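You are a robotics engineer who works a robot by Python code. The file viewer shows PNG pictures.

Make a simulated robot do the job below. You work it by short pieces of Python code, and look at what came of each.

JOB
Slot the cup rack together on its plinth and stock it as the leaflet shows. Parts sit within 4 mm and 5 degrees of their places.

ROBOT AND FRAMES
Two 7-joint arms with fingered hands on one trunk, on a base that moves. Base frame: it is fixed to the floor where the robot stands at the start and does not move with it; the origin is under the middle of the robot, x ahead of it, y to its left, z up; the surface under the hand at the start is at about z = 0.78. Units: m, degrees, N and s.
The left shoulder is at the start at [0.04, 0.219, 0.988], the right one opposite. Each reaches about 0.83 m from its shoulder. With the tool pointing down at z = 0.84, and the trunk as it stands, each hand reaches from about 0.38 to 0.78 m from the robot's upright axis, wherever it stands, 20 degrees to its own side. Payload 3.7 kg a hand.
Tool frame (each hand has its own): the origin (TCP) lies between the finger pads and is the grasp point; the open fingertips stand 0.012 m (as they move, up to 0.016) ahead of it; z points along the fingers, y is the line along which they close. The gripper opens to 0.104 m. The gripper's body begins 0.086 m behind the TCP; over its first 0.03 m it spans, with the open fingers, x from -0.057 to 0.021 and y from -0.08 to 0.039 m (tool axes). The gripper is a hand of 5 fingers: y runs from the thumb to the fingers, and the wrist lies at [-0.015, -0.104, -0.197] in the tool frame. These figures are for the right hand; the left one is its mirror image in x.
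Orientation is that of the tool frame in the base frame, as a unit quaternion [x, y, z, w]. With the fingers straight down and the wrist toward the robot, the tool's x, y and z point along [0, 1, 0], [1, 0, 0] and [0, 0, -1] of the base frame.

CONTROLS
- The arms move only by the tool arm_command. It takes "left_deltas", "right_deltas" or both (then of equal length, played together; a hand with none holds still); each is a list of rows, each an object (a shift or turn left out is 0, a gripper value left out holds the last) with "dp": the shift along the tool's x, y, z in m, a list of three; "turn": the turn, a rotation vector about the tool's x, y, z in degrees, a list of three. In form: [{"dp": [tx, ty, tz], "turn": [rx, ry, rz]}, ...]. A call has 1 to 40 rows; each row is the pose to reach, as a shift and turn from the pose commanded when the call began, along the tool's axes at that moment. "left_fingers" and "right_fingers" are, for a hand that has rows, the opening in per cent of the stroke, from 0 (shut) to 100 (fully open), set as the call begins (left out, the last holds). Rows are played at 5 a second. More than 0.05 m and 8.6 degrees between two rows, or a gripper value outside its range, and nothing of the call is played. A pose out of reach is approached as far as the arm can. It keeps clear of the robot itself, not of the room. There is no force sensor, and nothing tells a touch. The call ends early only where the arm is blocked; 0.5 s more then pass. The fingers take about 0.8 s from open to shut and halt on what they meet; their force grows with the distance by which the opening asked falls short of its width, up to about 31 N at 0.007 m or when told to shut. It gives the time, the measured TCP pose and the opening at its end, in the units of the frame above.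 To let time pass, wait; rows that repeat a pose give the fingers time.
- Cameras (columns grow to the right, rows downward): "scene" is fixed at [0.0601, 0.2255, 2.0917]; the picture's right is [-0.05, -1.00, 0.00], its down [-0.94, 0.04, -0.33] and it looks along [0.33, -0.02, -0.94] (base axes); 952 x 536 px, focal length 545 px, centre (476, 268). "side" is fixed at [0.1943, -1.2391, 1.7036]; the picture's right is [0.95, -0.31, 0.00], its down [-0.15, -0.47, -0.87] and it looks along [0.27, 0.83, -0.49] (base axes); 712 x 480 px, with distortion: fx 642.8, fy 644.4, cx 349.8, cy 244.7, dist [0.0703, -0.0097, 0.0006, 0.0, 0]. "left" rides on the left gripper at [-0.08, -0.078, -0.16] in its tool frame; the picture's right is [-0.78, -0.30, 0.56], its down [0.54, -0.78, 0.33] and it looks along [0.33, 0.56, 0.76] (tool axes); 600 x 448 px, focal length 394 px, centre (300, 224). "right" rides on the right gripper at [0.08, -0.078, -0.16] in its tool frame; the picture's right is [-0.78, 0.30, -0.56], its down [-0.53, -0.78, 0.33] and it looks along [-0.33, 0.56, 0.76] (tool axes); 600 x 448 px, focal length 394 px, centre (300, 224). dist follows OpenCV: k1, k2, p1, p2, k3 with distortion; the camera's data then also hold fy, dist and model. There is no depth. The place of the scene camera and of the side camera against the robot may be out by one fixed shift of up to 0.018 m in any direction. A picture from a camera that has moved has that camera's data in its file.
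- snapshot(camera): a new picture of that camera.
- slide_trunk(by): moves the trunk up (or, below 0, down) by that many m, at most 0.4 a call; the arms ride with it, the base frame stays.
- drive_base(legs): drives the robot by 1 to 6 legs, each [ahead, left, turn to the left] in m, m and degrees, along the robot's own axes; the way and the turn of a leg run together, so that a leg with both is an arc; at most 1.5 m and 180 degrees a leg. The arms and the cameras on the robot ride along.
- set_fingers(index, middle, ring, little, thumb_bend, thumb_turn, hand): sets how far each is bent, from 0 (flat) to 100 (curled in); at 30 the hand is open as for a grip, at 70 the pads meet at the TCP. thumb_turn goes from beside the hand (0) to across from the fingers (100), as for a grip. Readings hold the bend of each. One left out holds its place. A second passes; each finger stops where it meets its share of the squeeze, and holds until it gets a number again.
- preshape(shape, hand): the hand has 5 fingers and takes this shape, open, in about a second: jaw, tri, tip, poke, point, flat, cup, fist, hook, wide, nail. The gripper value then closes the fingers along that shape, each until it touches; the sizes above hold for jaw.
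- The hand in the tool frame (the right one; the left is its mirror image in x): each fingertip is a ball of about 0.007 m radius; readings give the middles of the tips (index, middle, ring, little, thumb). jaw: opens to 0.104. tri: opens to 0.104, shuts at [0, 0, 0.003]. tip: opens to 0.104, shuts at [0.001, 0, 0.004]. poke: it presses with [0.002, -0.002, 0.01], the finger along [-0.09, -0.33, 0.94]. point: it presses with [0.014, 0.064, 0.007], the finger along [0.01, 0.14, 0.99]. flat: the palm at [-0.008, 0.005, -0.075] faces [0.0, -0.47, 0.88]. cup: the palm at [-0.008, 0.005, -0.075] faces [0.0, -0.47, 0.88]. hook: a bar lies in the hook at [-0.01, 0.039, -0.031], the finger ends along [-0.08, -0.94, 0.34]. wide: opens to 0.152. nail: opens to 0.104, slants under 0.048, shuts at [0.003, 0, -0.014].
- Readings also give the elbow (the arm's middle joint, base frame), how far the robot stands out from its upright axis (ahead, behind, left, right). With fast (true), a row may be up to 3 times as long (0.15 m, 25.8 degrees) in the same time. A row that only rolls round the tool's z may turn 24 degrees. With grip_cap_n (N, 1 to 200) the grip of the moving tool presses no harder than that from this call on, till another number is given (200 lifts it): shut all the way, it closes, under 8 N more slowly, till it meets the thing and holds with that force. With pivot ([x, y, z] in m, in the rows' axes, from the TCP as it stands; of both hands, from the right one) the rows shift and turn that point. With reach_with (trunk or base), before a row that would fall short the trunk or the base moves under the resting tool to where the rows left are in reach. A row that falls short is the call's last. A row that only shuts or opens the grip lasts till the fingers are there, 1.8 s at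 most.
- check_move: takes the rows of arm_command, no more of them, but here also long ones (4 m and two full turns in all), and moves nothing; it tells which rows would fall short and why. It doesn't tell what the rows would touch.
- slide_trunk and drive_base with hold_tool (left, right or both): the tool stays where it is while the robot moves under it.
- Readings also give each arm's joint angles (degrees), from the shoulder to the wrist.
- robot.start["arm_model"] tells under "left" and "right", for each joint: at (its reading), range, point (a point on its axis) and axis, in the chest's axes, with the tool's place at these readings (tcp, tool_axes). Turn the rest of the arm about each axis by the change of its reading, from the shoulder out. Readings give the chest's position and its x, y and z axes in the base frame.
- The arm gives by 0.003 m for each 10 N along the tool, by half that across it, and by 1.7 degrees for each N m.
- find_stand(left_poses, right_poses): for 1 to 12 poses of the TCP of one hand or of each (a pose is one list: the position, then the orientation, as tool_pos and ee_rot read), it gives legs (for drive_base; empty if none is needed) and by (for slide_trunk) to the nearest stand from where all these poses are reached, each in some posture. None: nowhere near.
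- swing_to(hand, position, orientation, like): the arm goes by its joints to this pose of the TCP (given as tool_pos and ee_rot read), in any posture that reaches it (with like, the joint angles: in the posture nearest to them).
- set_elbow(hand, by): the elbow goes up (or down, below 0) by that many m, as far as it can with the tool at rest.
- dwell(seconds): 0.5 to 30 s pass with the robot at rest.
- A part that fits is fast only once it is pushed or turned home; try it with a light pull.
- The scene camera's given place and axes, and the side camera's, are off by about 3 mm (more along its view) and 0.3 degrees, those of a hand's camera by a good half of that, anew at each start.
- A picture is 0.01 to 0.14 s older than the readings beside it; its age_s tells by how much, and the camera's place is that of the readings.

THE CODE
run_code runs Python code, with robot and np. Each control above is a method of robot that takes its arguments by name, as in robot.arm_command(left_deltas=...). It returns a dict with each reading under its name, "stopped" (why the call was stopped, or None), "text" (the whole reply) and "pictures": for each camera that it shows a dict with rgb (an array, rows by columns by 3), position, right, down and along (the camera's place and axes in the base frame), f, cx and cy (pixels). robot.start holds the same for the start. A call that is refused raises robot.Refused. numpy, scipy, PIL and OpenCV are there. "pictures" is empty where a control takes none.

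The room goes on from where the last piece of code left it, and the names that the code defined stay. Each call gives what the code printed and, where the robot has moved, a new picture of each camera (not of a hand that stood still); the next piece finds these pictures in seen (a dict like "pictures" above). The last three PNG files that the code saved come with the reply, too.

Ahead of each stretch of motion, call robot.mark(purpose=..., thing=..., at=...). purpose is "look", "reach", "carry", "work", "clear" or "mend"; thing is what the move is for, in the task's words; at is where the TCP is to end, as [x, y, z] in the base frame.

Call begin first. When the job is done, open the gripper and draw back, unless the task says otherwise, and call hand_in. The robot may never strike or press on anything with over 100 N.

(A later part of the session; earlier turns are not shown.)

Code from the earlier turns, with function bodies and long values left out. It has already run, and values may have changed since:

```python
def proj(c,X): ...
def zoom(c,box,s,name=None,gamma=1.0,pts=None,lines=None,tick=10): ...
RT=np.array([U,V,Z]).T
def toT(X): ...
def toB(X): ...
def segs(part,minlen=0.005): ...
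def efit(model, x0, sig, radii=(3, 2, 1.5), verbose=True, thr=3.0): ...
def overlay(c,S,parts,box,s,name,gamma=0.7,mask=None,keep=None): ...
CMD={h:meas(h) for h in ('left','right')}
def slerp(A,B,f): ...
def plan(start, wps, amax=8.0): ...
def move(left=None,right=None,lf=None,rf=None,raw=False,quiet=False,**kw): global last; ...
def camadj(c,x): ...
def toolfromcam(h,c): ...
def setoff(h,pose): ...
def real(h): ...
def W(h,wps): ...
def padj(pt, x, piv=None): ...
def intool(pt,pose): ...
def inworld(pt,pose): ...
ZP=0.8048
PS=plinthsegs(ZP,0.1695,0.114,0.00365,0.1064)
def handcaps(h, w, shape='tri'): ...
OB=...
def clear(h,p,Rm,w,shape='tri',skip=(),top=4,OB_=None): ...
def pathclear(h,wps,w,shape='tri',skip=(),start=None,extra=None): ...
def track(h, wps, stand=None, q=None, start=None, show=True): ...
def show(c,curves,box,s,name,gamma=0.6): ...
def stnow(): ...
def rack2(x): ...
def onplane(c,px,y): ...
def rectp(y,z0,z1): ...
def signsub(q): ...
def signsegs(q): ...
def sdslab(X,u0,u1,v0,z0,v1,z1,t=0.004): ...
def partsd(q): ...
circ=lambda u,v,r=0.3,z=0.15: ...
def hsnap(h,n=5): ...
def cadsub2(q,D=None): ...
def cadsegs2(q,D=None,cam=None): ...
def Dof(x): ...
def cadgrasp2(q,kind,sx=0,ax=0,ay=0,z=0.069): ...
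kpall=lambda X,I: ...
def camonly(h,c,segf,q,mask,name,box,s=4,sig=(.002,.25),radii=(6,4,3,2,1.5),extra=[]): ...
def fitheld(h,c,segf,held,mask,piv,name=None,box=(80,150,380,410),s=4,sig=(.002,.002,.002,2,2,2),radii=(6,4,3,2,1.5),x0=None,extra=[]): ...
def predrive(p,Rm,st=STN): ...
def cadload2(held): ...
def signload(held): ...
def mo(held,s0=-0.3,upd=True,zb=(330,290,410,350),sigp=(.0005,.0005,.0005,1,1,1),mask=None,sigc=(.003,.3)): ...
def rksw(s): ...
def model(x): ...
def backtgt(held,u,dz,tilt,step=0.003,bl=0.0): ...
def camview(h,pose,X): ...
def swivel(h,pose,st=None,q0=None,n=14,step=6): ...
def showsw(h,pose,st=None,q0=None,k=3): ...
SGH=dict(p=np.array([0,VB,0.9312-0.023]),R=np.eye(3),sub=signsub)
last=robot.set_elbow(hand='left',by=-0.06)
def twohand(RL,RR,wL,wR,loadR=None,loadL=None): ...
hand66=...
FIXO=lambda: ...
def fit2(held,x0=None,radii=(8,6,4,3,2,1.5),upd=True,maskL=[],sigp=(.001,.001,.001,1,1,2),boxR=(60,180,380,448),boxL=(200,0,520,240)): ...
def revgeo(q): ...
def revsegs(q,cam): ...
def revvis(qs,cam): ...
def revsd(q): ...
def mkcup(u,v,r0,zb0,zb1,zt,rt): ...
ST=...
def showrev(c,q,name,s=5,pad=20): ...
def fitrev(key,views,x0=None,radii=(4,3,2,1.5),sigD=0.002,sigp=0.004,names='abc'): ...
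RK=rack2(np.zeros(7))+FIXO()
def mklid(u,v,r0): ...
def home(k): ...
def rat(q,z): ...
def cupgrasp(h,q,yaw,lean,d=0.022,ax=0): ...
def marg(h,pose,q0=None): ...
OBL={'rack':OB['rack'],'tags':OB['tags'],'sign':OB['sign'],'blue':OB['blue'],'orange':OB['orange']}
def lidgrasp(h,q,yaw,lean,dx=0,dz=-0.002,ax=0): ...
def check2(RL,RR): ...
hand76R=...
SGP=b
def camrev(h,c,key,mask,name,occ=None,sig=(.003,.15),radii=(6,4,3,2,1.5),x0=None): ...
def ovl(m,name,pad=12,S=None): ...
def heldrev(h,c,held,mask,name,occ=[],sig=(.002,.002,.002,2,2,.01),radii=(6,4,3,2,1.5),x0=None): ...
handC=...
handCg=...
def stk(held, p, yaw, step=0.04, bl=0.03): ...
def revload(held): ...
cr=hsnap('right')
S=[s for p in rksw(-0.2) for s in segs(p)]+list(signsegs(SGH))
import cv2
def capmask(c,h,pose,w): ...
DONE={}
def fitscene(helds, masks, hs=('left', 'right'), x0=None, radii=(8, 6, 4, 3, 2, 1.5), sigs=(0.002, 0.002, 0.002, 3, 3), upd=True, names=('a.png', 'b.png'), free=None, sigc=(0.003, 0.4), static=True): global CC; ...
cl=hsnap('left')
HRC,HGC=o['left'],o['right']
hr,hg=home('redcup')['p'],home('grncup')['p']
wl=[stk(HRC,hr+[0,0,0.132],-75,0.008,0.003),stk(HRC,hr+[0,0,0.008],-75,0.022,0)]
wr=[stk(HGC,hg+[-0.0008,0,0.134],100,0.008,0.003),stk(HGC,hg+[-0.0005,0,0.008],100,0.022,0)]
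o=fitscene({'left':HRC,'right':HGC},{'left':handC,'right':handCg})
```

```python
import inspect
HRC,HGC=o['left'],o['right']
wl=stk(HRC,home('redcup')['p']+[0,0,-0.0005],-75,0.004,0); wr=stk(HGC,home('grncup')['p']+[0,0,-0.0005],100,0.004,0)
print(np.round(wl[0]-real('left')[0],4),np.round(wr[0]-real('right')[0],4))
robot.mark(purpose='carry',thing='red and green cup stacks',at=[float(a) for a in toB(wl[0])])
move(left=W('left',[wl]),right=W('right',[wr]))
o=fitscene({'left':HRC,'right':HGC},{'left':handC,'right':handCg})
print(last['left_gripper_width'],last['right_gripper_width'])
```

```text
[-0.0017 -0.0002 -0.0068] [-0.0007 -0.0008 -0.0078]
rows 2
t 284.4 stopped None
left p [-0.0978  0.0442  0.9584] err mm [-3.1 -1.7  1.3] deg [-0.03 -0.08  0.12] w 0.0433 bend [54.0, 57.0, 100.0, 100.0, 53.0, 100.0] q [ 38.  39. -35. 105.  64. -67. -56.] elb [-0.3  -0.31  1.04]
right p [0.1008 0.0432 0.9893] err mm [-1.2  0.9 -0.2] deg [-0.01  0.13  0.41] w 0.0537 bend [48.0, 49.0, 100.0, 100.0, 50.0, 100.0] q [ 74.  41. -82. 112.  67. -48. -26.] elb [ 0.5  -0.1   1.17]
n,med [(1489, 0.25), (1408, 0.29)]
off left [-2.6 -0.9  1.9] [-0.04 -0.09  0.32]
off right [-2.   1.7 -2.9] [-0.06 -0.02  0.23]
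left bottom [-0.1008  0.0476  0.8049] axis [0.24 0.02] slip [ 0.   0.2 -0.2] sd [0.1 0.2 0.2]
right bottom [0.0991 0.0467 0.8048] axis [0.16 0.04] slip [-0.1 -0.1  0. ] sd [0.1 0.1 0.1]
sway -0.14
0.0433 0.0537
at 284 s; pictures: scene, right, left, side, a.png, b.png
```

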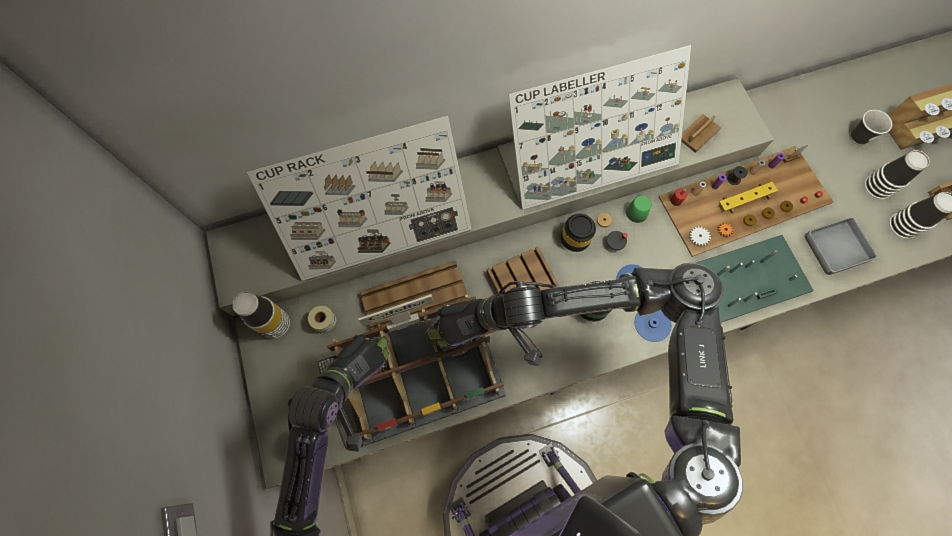

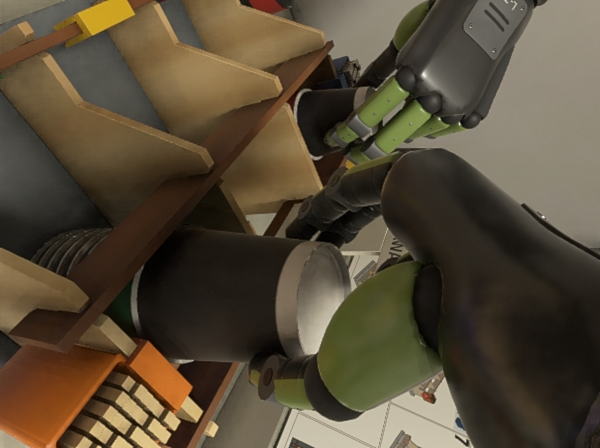

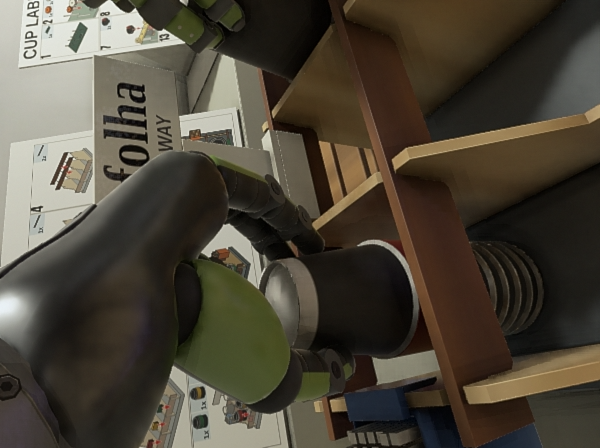

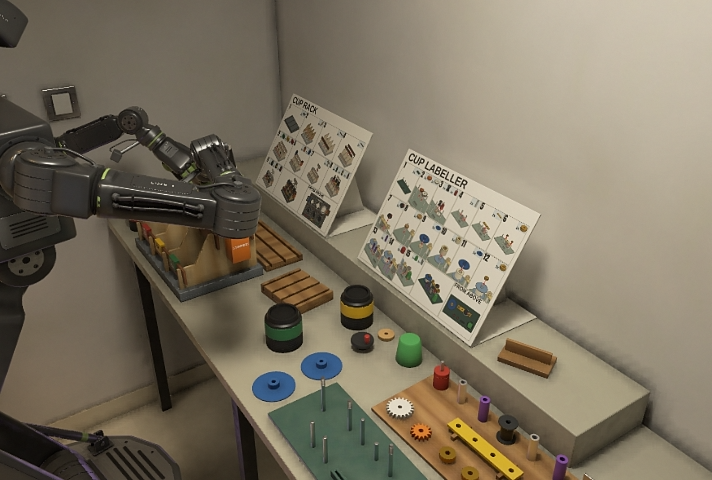

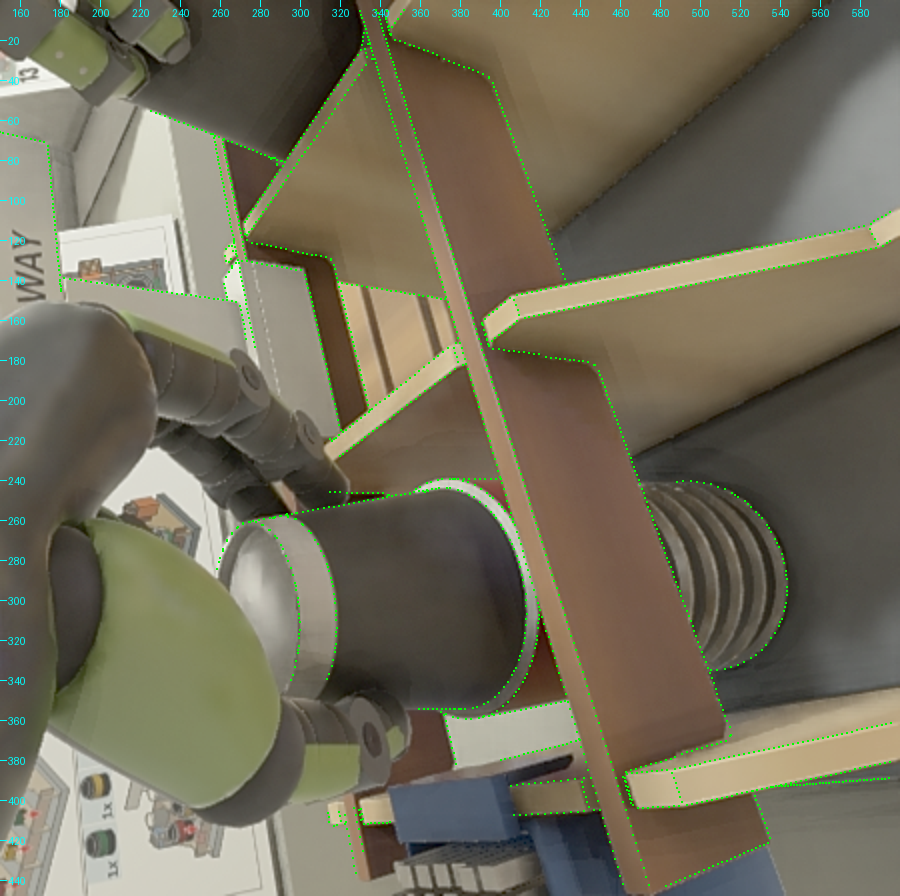

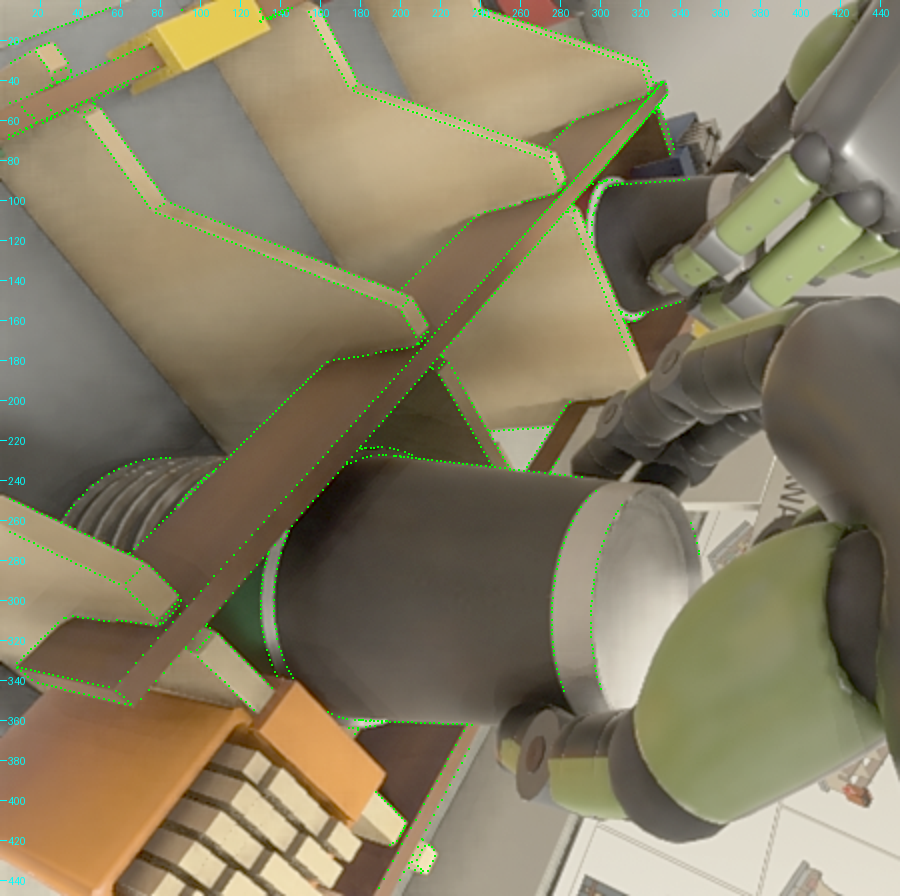

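```python
print(list(OB.keys()))
for h,ws in (('left',(0.055,0.06,0.066,0.07)),('right',(0.066,0.07,0.076,0.08))):
    for w in ws: print(h,w,clear(h,*real(h),w))
```

```text
['wall', 'table', 'ledge', 'redlid', 'yelcup', 'roll', 'blue', 'rack', 'tags', 'grnlid', 'disc', 'leaflets', 'yellid', 'leaf2', 'bwall', 'cone', 'orange', 'sign']
left 0.055 [(14.5, 'sign', 'l1'), (15.8, 'blue', 't3'), (15.9, 'rack', 'i3'), (146.5, 'tags', 't2')]
left 0.06 [(14.5, 'sign', 'l1'), (14.7, 'blue', 't3'), (14.9, 'rack', 'i3'), (146.2, 'tags', 't3')]
left 0.066 [(13.7, 'blue', 't3'), (14.0, 'rack', 'i3'), (14.5, 'sign', 'l1'), (145.9, 'tags', 't3')]
left 0.07 [(12.1, 'blue', 't3'), (13.6, 'rack', 'i3'), (14.5, 'sign', 'l1'), (145.7, 'tags', 't3')]
right 0.066 [(18.8, 'sign', 'l1'), (31.4, 'orange', 't3'), (42.0, 'rack', 'i3'), (159.5, 'tags', 'i3')]
right 0.07 [(18.8, 'sign', 'l1'), (30.5, 'orange', 't3'), (41.7, 'rack', 'i3'), (159.4, 'tags', 'i3')]
right 0.076 [(18.8, 'sign', 'l1'), (29.5, 'orange', 't3'), (41.4, 'rack', 'i3'), (159.5, 'tags', 'i3')]
right 0.08 [(18.8, 'sign', 'l1'), (28.9, 'orange', 't3'), (41.3, 'rack', 'i3'), (159.5, 'tags', 'i3')]
at 284 s; pictures: none, as the robot has not moved
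```

```python
HRC,HGC=o['left'],o['right']
qR=inworld(HRC,real('left')); qG=inworld(HGC,real('right'))
robot.mark(purpose='clear',thing='red and green cup stacks',at=[float(a) for a in toB(real('left')[0])])
move(left=[CMD['left']],right=[CMD['right']],lf=64,rf=74,raw=True)
for q in (qR,qG): q['p'][2]=ZP; q['R']=np.eye(3)
o2=fitscene({},{'left':hand66,'right':hand76R},free={'redcup':qR,'grncup':qG})
```

```text
rows 1
t 285.7 stopped None
left p [-0.0978  0.0439  0.9585] err mm [-3.1 -2.   1.4] deg [-0.03 -0.08  0.12] w 0.068 bend [44.0, 45.0, 97.0, 98.0, 44.0, 99.0] q [ 38.  39. -35. 105.  64. -67. -56.] elb [-0.3  -0.31  1.04]
right p [0.1004 0.0429 0.9892] err mm [-1.6  0.6 -0.3] deg [-0.01  0.02  0.38] w 0.0799 bend [40.0, 40.0, 96.0, 98.0, 39.0, 99.0] q [ 74.  41. -82. 112.  66. -48. -26.] elb [ 0.5  -0.1   1.17]
n,med [(1445, 0.26), (1411, 0.28)]
off left [-2.5 -1.2  2. ] [-0.   -0.09  0.29]
off right [-2.1  1.5 -3.2] [-0.1  -0.01  0.25]
redcup bottom [-0.102   0.0474  0.8048] axis [-0.1  -0.41] slip [-1.2 -0.2  0. ] sd [0.1 0.1 0.1]
grncup bottom [0.0998 0.0468 0.8047] axis [ 0.12 -0.16] slip [ 0.6  0.1 -0.1] sd [0.2 0.1 0.1]
sway -0.11
at 286 s; pictures: scene, right, left, side, a.png, b.png
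```

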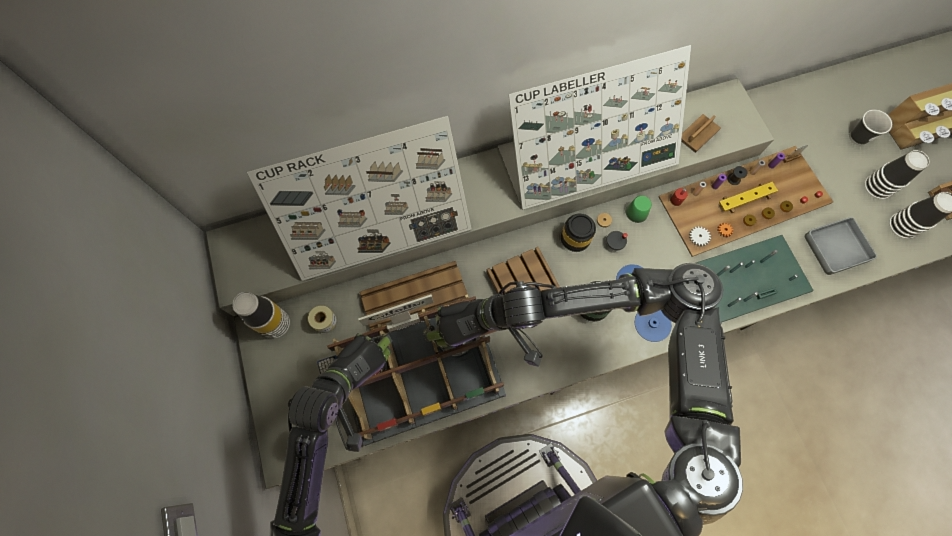

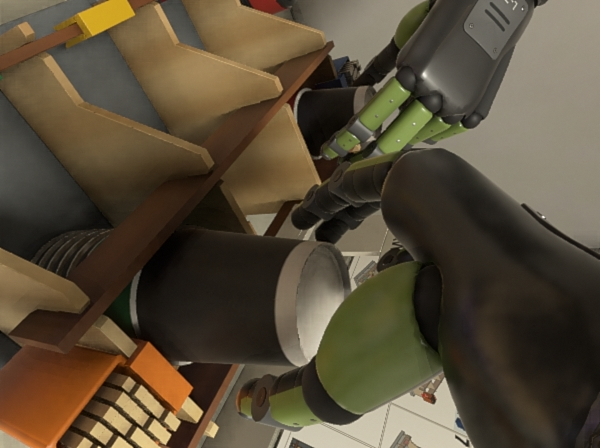

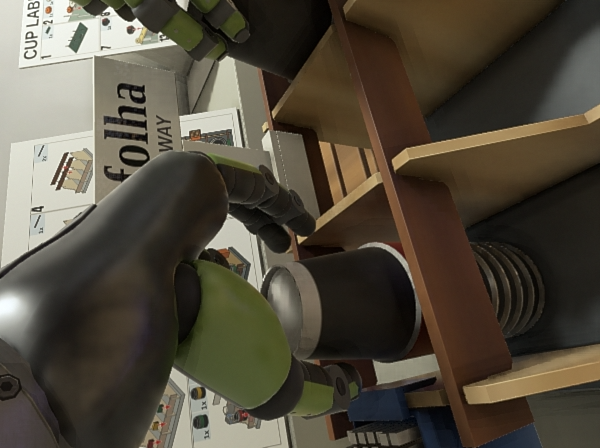

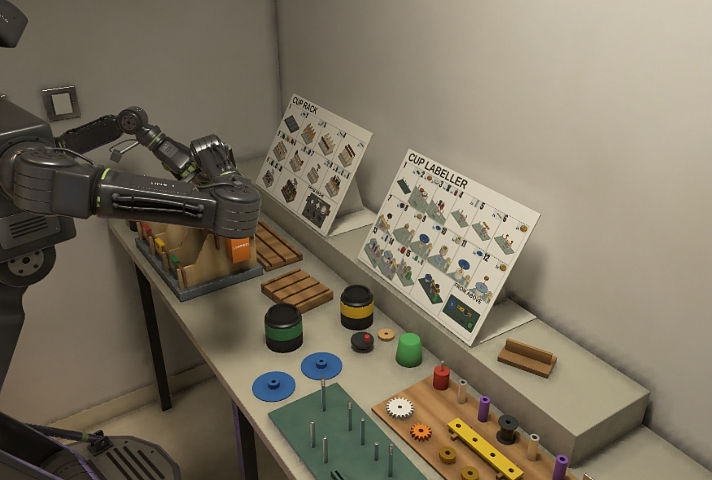

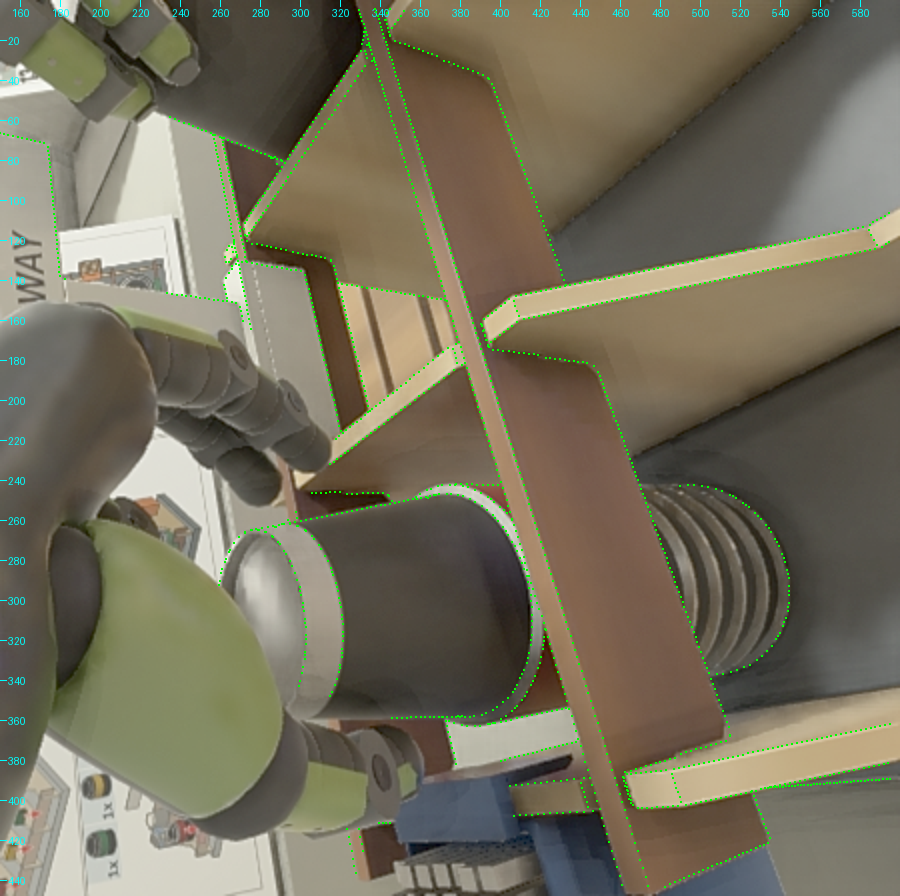

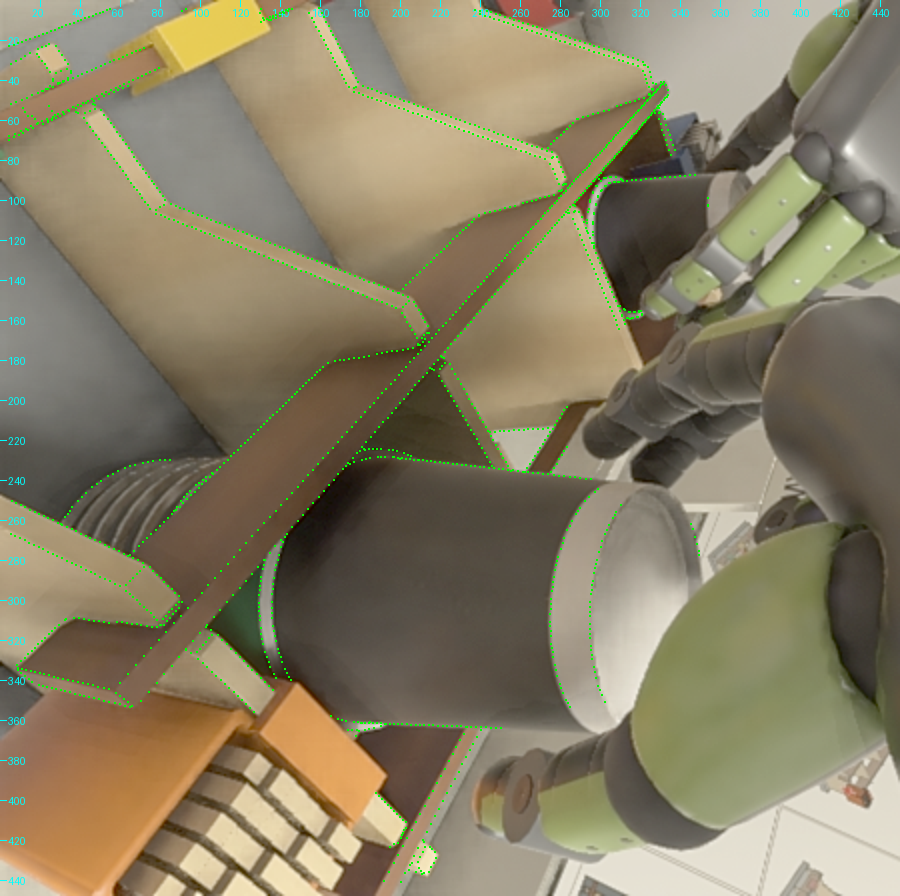

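```python
for k in ('redcup','grncup'):
    q=o2[k]; q['R']=np.eye(3); q['p'][2]=ZP; DONE[k]=q; OB[k]=revsd(q)
print(stnow())
for yaw in (0,-15,-30,-45,-60):
    for lean in (20,30,40):
        g=cupgrasp('left',ST['yelcup'],yaw,lean); print(yaw,lean,marg('left',g),clear('left',*g,0.07,top=3))
```

```text
(np.float64(0.14364552077875148), np.float64(-0.44573242568371946), np.float64(10.45), 0.24680000000000002)
0 20 (10, [-0.17, -0.15, 1.17]) [(6.3, 'yelcup', 'r1'), (56.7, 'wall', 'l1'), (75.7, 'ledge', 'i3')]
0 30 (23, [-0.18, -0.16, 1.14]) [(7.2, 'yelcup', 'i3'), (66.1, 'wall', 'l1'), (67.3, 'sign', 'cam')]
0 40 (26, [-0.17, -0.16, 1.13]) [(7.0, 'yelcup', 'i3'), (54.4, 'sign', 'cam'), (73.8, 'ledge', 'i3')]
-15 20 (13, [-0.19, -0.16, 1.17]) [(6.3, 'yelcup', 'r1'), (61.7, 'wall', 'l1'), (75.7, 'ledge', 'i3')]
-15 30 (33, [-0.21, -0.18, 1.12]) [(7.2, 'yelcup', 'i3'), (70.9, 'wall', 'l1'), (74.7, 'ledge', 'i3')]
-15 40 (39, [-0.2, -0.19, 1.1]) [(7.0, 'yelcup', 'i3'), (55.5, 'redcup', 'cam'), (61.9, 'sign', 'cam')]
-30 20 None [(6.3, 'yelcup', 'r1'), (56.2, 'wall', 'wrist'), (76.1, 'ledge', 'i3')]
-30 30 (32, [-0.22, -0.19, 1.12]) [(7.2, 'yelcup', 'i3'), (67.4, 'wall', 't3'), (75.0, 'ledge', 'i3')]
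-30 40 (44, [-0.23, -0.21, 1.09]) [(7.0, 'yelcup', 'i3'), (51.8, 'blue', 'cam'), (67.4, 'wall', 't3')]
-45 20 None [(6.3, 'yelcup', 'r1'), (25.9, 'wall', 'wrist'), (77.2, 'ledge', 'i3')]
-45 30 (19, [-0.22, -0.18, 1.15]) [(7.2, 'yelcup', 'i3'), (49.5, 'wall', 'wrist'), (76.1, 'ledge', 'i3')]
-45 40 (40, [-0.24, -0.21, 1.1]) [(7.0, 'yelcup', 'i3'), (58.3, 'wall', 't3'), (67.0, 'blue', 'cam')]
-60 20 None [(-2.1, 'wall', 'wrist'), (6.3, 'yelcup', 'r1'), (79.5, 'ledge', 'i3')]
-60 30 None [(7.2, 'yelcup', 'i3'), (14.7, 'wall', 'wrist'), (78.4, 'ledge', 'i3')]
-60 40 (25, [-0.24, -0.19, 1.13]) [(7.0, 'yelcup', 'i3'), (30.2, 'wall', 'wrist'), (77.4, 'ledge', 'i3')]
at 286 s; pictures: none, as the robot has not moved
```

```python
print(list(OBL.keys()))
for key in ('grnlid','yellid'):
    print(key)
    for yaw in (0,30,45,60,90,110,135):
        g=lidgrasp('right',ST[key],yaw,8,0.001,-0.002,-3); print(yaw,marg('right',g),clear('right',*g,2*ST[key]['D']['rd1']+0.02,top=3))
    g=lidgrasp('right',home(key),135,8,0.001,-0.002,-3); print('bay',marg('right',g),clear('right',*g,2*ST[key]['D']['rd1']+0.002,top=4,OB_=OBL))
key='redlid'
for yaw in (0,-30,-45,-60,-90,-110,-135):
    g=lidgrasp('left',ST[key],yaw,12,-0.002,-0.002,-3); print(yaw,marg('left',g),clear('left',*g,2*ST[key]['D']['rd1']+0.02,top=3))
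for yaw,lean in ((-135,10),(-105,14),(-97,14)):
    g=lidgrasp('left',home(key),yaw,lean,-0.002,-0.002,-3); print('bay',marg('left',g),clear('left',*g,2*ST[key]['D']['rd1']+0.002,top=4,OB_=OBL))
```

```text
['rack', 'tags', 'sign', 'blue', 'orange', 'redcup', 'yelcup', 'grncup']
grnlid
0 (26, [0.64, -0.25, 1.17]) [(3.9, 'grnlid', 'i3'), (68.4, 'table', 'i3'), (80.3, 'yellid', 'm2')]
30 (30, [0.65, -0.27, 1.2]) [(3.9, 'grnlid', 'i3'), (68.4, 'table', 'i3'), (84.9, 'disc', 't3')]
45 (35, [0.65, -0.27, 1.2]) [(3.9, 'grnlid', 'i3'), (68.4, 'table', 'i3'), (82.2, 'disc', 't3')]
60 (40, [0.65, -0.26, 1.2]) [(3.9, 'grnlid', 'i3'), (68.4, 'table', 'i3'), (82.5, 'disc', 't3')]
90 (45, [0.64, -0.24, 1.19]) [(3.9, 'grnlid', 'i3'), (68.4, 'table', 'i3'), (91.8, 'disc', 't3')]
110 (43, [0.63, -0.22, 1.18]) [(3.9, 'grnlid', 'i3'), (68.4, 'table', 'i3'), (103.2, 'disc', 't3')]
135 (35, [0.61, -0.18, 1.17]) [(3.9, 'grnlid', 'i3'), (68.4, 'table', 'i3'), (99.1, 'yellid', 't3')]
bay (49, [0.45, -0.08, 1.14]) [(0.9, 'rack', 't1'), (7.9, 'grncup', 'wrist'), (10.5, 'tags', 'i3'), (33.8, 'orange', 't2')]
yellid
0 (64, [0.57, -0.16, 1.14]) [(4.0, 'yellid', 'i3'), (15.4, 'leaf2', 'm2'), (17.5, 'ledge', 'm2')]
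30 (64, [0.58, -0.16, 1.15]) [(4.0, 'yellid', 'i3'), (18.0, 'leaf2', 'm2'), (19.6, 'ledge', 'm2')]
45 (57, [0.57, -0.15, 1.15]) [(4.0, 'yellid', 'i3'), (24.7, 'leaf2', 'm2'), (25.5, 'ledge', 'm2')]
60 (47, [0.56, -0.14, 1.15]) [(4.0, 'yellid', 'i3'), (34.5, 'ledge', 'm3'), (34.6, 'leaf2', 'm2')]
90 None [(4.0, 'yellid', 'i3'), (41.4, 'leaf2', 'l1'), (47.3, 'leaflets', 'l1')]
110 None [(4.0, 'yellid', 'i3'), (48.8, 'leaf2', 'l1'), (51.4, 'ledge', 't3')]
135 None [(4.0, 'yellid', 'i3'), (34.4, 'ledge', 't3'), (36.2, 'leaf2', 't2')]
bay (37, [0.36, -0.06, 1.13]) [(2.2, 'rack', 't1'), (11.5, 'tags', 'i3'), (14.8, 'yelcup', 'wrist'), (25.3, 'grncup', 'wrist')]
0 (33, [-0.31, -0.44, 1.02]) [(4.0, 'redlid', 'i3'), (68.7, 'table', 'i3'), (69.3, 'blue', 'i1')]
-30 (40, [-0.35, -0.45, 1.07]) [(4.0, 'redlid', 'i3'), (59.1, 'blue', 'i1'), (68.3, 'wall', 'wrist')]
-45 (45, [-0.35, -0.44, 1.08]) [(4.0, 'redlid', 'i3'), (44.7, 'wall', 'wrist'), (53.7, 'blue', 'm1')]
-60 (51, [-0.35, -0.42, 1.08]) [(4.0, 'redlid', 'i3'), (24.2, 'wall', 'wrist'), (54.7, 'blue', 'm1')]
-90 (35, [-0.35, -0.38, 1.08]) [(-2.2, 'wall', 'wrist'), (4.0, 'redlid', 'i3'), (62.0, 'rack', 'm1')]
-110 (22, [-0.34, -0.34, 1.08]) [(-6.0, 'wall', 'wrist'), (4.0, 'redlid', 'i3'), (57.5, 'rack', 'm2')]
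-135 (9, [-0.32, -0.3, 1.09]) [(-30.7, 'wall', 'cam'), (4.0, 'redlid', 'i3'), (62.4, 'rack', 'm2')]
bay (15, [-0.28, -0.27, 1.07]) [(3.3, 'rack', 't1'), (13.5, 'tags', 'i3'), (27.1, 'redcup', 'wrist'), (38.5, 'blue', 't1')]
bay (34, [-0.31, -0.33, 1.05]) [(0.1, 'rack', 't2'), (26.7, 'tags', 'i3'), (29.7, 'redcup', 'l2'), (53.6, 'yelcup', 'l1')]
bay (38, [-0.31, -0.34, 1.05]) [(-1.9, 'rack', 'm3'), (26.7, 'redcup', 'l1'), (30.9, 'tags', 'i3'), (54.2, 'blue', 'l2')]
at 286 s; pictures: none, as the robot has not moved
```

```python
for yaw in (-75,-85,-95,-105):
    for lean in (28,32,36):
        g=cupgrasp('left',home('yelcup'),yaw,lean); print(yaw,lean,marg('left',g),clear('left',*g,0.066,top=4))
pL,RL_=real('left'); pR,RR_=real('right')
gY=cupgrasp('left',ST['yelcup'],-30,32); gG=lidgrasp('right',ST['grnlid'],115,8,0.001,-0.002,-3)
up=np.array([0,0,1.])
wl=[(pL+[-0.002,-0.004,0.04],RL_,0.025,0.012),(pL+[-0.09,0.01,0.075],slerp(RL_,gY[1],0.3),0.04,0.04),(gY[0]+up*0.065,gY[1],0.04,0.02),(gY[0]+up*0.04,gY[1],0.02,0)]
wr=[(pR+[0.001,-0.003,0.045],RR_,0.025,0.012),(pR+[0.12,-0.02,0.05],slerp(RR_,gG[1],0.2),0.04,0.04),(gG[0]+up*0.07,gG[1],0.04,0.03),(gG[0]+up*0.035,gG[1],0.02,0)]
pathclear('left',wl,0.07); pathclear('right',wr,0.09)
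track('left',wl); track('right',wr)
check2(plan(CMD['left'],W('left',wl)),plan(CMD['right'],W('right',wr)))
```

```text
-75 28 (37, [-0.25, -0.27, 1.03]) [(8.5, 'grncup', 'm1'), (10.2, 'sign', 'l1'), (26.7, 'rack', 'i3'), (32.6, 'redcup', 't3')]
-75 32 (35, [-0.25, -0.28, 1.03]) [(7.6, 'grncup', 'm1'), (14.0, 'sign', 'l1'), (26.3, 'rack', 'i3'), (32.6, 'redcup', 't3')]
-75 36 (32, [-0.25, -0.28, 1.02]) [(6.7, 'grncup', 'm1'), (17.9, 'sign', 'l1'), (26.0, 'rack', 'i3'), (32.7, 'redcup', 't3')]
-85 28 (41, [-0.25, -0.27, 1.04]) [(7.8, 'grncup', 'm1'), (12.3, 'sign', 'l1'), (26.6, 'rack', 'i3'), (28.0, 'redcup', 't2')]
-85 32 (38, [-0.26, -0.28, 1.03]) [(7.7, 'grncup', 'm1'), (16.2, 'sign', 'l1'), (26.3, 'rack', 'i3'), (28.2, 'redcup', 't2')]
-85 36 (36, [-0.26, -0.28, 1.03]) [(7.7, 'grncup', 'm1'), (20.2, 'sign', 'l1'), (25.9, 'rack', 'i3'), (28.4, 'redcup', 't2')]
-95 28 (42, [-0.25, -0.26, 1.05]) [(10.6, 'grncup', 'm1'), (15.0, 'sign', 'l1'), (25.2, 'redcup', 't2'), (26.8, 'rack', 'i3')]
-95 32 (43, [-0.26, -0.27, 1.04]) [(11.4, 'grncup', 'm1'), (19.0, 'sign', 'l1'), (25.0, 'redcup', 't2'), (26.5, 'rack', 'i3')]
-95 36 (40, [-0.26, -0.28, 1.04]) [(12.1, 'grncup', 'm2'), (23.0, 'sign', 'l1'), (24.9, 'redcup', 't2'), (26.1, 'rack', 'i3')]
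-105 28 (39, [-0.25, -0.25, 1.06]) [(13.9, 'grncup', 'm2'), (18.5, 'sign', 'l1'), (24.8, 'redcup', 't2'), (27.4, 'rack', 'i3')]
-105 32 (42, [-0.26, -0.26, 1.05]) [(14.5, 'grncup', 'm2'), (22.3, 'sign', 'l1'), (24.3, 'redcup', 't2'), (27.0, 'rack', 'i3')]
-105 36 (46, [-0.26, -0.27, 1.05]) [(15.1, 'grncup', 'm2'), (23.8, 'redcup', 't2'), (26.2, 'sign', 'l1'), (26.7, 'rack', 'i3')]
12 rows [(8.9, 'redcup', 't3', 0), (15.4, 'yelcup', 'i3', 11), (15.7, 'sign', 'l1', 0), (16.7, 'blue', 't3', 0), (22.3, 'rack', 'i3', 0), (67.4, 'wall', 't3', 10)]
14 rows [(13.7, 'grncup', 'i3', 2), (19.5, 'sign', 'l1', 0), (27.4, 'grnlid', 'i3', 13), (36.4, 'orange', 't3', 0), (50.0, 'rack', 'i3', 0), (103.3, 'table', 'i3', 13)]
left q [ 66.  22. -35.  41.  42. -52. -47.] err 0.0 margin 38 elbow [-0.23 -0.19  1.13] min u -0.319 min z 1.052
right q [  63.   74.  -81.   86.  120.  -71. -106.] err 0.0 margin 26 elbow [ 0.63 -0.22  1.19] min u 0.5 min z 1.173
every row is in reach
at 286 s; pictures: scene, side
```

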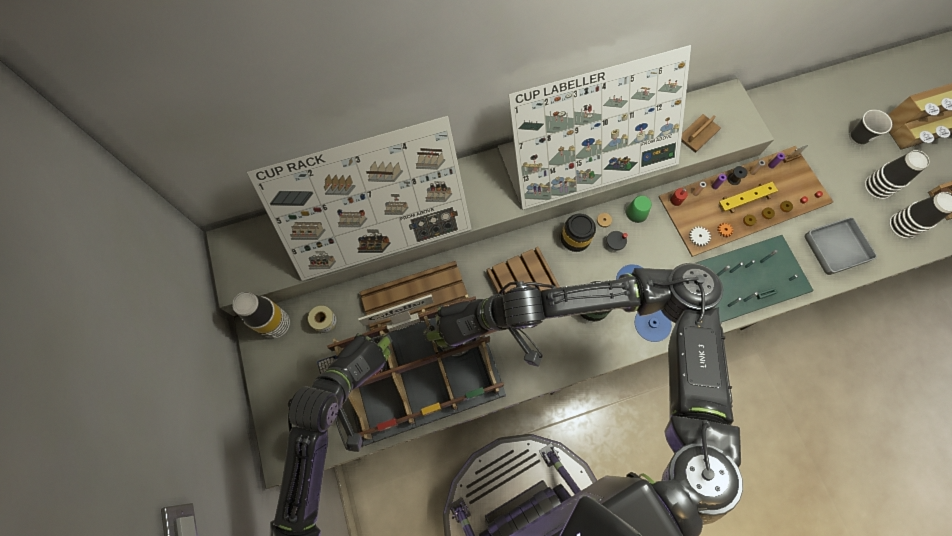

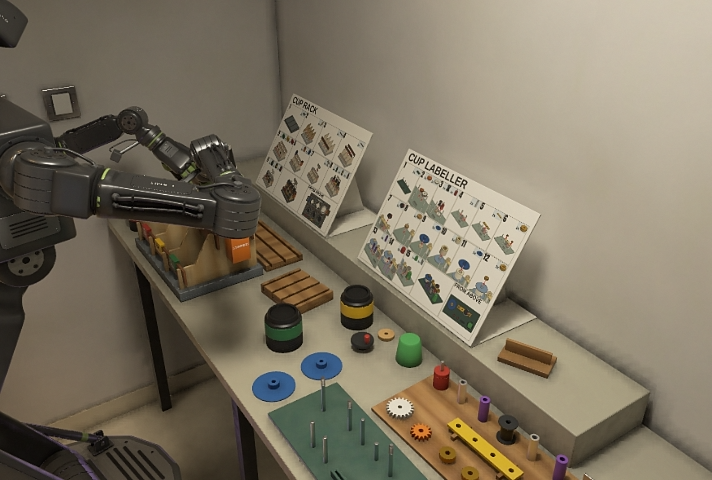

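```python
wl[0]=(pL+[-0.002,-0.004,0.05],RL_,0.025,0.012); wl[1]=(pL+[-0.09,0.01,0.08],slerp(RL_,gY[1],0.3),0.04,0.04)
wr[0]=(pR+[0.001,-0.003,0.052],RR_,0.025,0.012); wr[1]=(pR+[0.12,-0.02,0.055],slerp(RR_,gG[1],0.2),0.04,0.04)
robot.mark(purpose='reach',thing='yellow cup stack (left hand), green lid stack (right hand)',at=[float(a) for a in toB(wl[-1][0])])
move(left=W('left',wl),right=W('right',wr),lf=68,rf=87)
cL=hsnap('left'); cR=hsnap('right')
HYC,_=camrev('left',cL,'yelcup',hand66,'a.png')
HGL,_=camrev('right',cR,'grnlid',hand76R,'b.png')
```

```text
rows 15
t 289.8 stopped None
left p [-0.3063  0.2347  0.9829] err mm [-3.4 -1.2 -0.6] deg [ 0.06 -0.11  0.11] w 0.0709 bend [43.0, 43.0, 95.0, 96.0, 43.0, 99.0] q [ 65.  23. -35.  44.  42. -52. -47.] elb [-0.23 -0.19  1.12]
right p [0.4511 0.0202 0.9008] err mm [-0.3  0.3 -0.5] deg [-0.04 -0.02 -0.01] w 0.0922 bend [35.0, 35.0, 95.0, 96.0, 35.0, 98.0] q [  62.   74.  -79.   87.  120.  -71. -106.] elb [ 0.63 -0.22  1.19]
n,med [(356, 0.45)]
left yelcup [-2.2  3.  -6.9] [0.65 0.42 0.01] [0.4 0.4 0.2]
off left [-5.4  2.9 -2.6] [0.64 0.33 0.3 ]
n,med [(450, 0.32)]
right grnlid [-2.  -0.2 -1.7] [-0.05 -0.36 -0.01] [0.3 0.4 0.2]
off right [-3.2  1.2 -5.6] [-0.15 -0.37  0.24]
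at 290 s; pictures: scene, right, left, side, a.png, b.png
```

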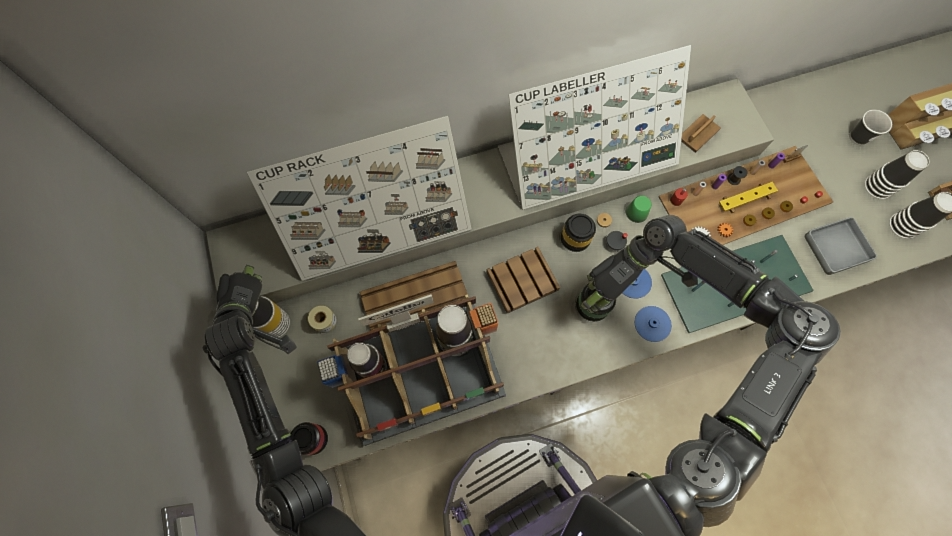

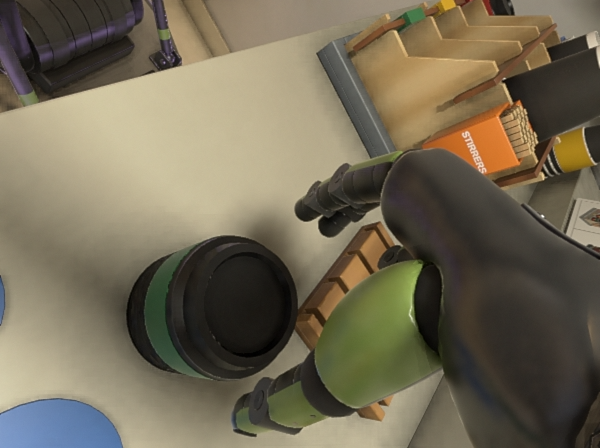

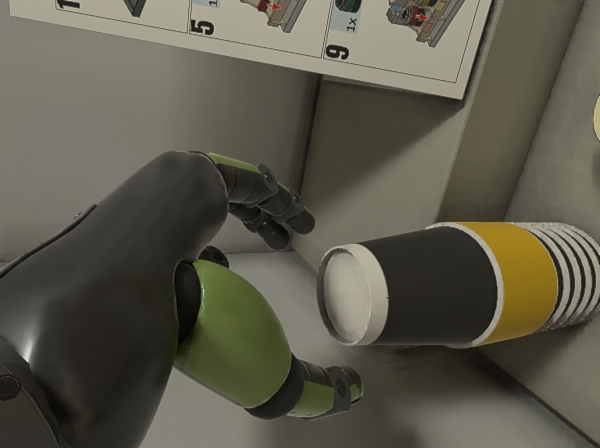

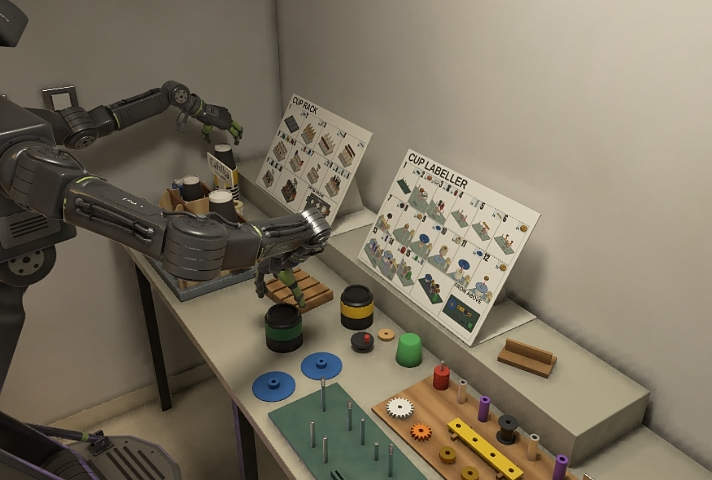

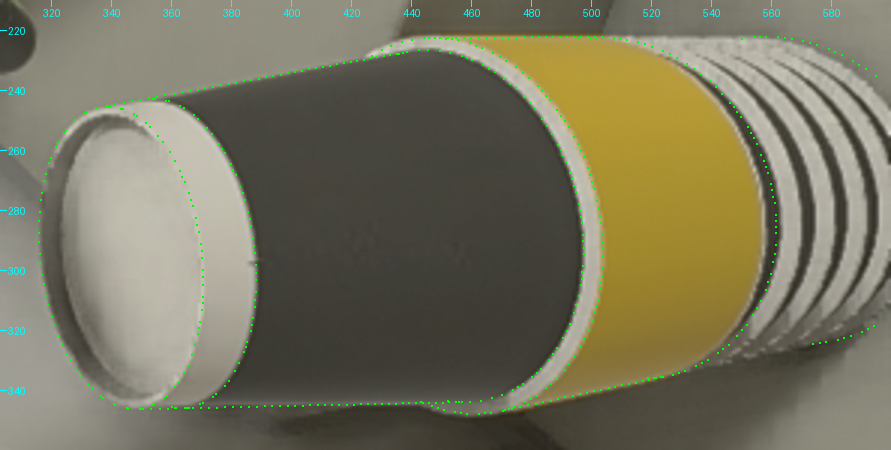

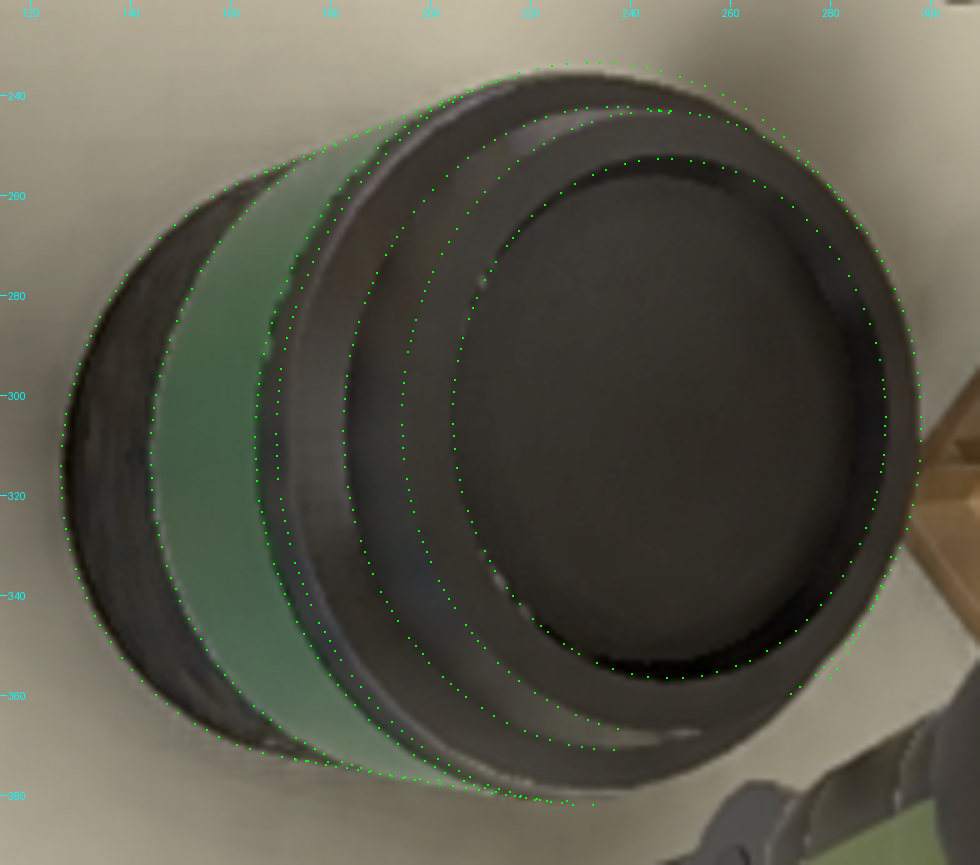

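```python
def fitrev2(h,c,key,mask,sigD,name,x0=None,radii=(6,4,3,2,1.5),sigc=(.004,.12),verbose=True):
    q0=ST[key]; ks=list(q0['D']); n=len(ks)
    def mk(x): return dict(q0,D={k:q0['D'][k]+x[6+i] for i,k in enumerate(ks)})
    def model(x):
        cc=camadj(c,x[:6]); q=mk(x); return [(cc,revsegs(q,cc),RK,mask,revvis([q],cc))]
    xx=np.zeros(6+n)
    if x0 is not None: xx[:3]=x0
    x,sdv=efit(model,xx,[sigc[0]]*3+[sigc[1]]*3+[sigD.get(k,0.0003) for k in ks],radii=radii); q=mk(x); m=model(x)[0]
    print(np.round(x[:3]*1000,1),np.round(x[3:6],2),{k:round(float(v)*1000,1) for k,v in q['D'].items()})
    if name: ovl(m,name)
    return q,m[0]
for x0 in ([0,0,0],[0,0,0.003],[0.002,-0.002,0],[-0.002,0.002,-0.003],[0,-0.004,0.002],[0.004,0,0]):
    qq,cc=fitrev2('left',cL,'yelcup',hand66,dict(zt=.002,rt=.0005,hw=.0005,zb0=.002,zb1=.001,zc=.001),None,x0=x0)
qq,cc=fitrev2('left',cL,'yelcup',hand66,dict(zt=.002,rt=.0005,hw=.0005,zb0=.002,zb1=.001,zc=.001),'a.png')
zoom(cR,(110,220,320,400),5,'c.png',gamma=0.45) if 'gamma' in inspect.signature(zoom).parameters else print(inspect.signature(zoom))
```

```text
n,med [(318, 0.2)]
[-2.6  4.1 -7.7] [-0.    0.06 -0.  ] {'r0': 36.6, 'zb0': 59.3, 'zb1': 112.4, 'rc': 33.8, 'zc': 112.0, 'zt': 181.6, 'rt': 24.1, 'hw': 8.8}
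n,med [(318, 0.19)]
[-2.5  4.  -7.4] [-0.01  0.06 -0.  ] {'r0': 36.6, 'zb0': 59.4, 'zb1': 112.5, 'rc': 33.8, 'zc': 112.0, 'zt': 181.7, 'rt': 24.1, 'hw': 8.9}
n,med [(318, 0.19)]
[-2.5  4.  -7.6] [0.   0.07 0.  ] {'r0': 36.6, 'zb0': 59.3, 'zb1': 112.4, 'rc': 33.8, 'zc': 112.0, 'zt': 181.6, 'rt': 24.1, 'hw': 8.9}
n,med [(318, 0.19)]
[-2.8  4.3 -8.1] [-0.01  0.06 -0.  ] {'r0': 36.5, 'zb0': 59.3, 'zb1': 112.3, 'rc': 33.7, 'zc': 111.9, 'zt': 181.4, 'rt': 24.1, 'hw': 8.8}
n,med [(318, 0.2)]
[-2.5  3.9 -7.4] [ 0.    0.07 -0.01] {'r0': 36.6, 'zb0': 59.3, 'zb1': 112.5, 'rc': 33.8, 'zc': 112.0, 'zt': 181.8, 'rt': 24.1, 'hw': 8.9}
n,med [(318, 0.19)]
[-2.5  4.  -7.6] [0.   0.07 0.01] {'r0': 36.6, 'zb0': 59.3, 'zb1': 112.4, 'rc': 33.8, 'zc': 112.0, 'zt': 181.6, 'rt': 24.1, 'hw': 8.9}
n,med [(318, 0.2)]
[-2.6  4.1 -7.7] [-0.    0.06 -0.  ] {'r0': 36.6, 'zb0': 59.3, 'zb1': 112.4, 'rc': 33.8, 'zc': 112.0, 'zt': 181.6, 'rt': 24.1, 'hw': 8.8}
at 290 s; pictures: a.png, c.png
```

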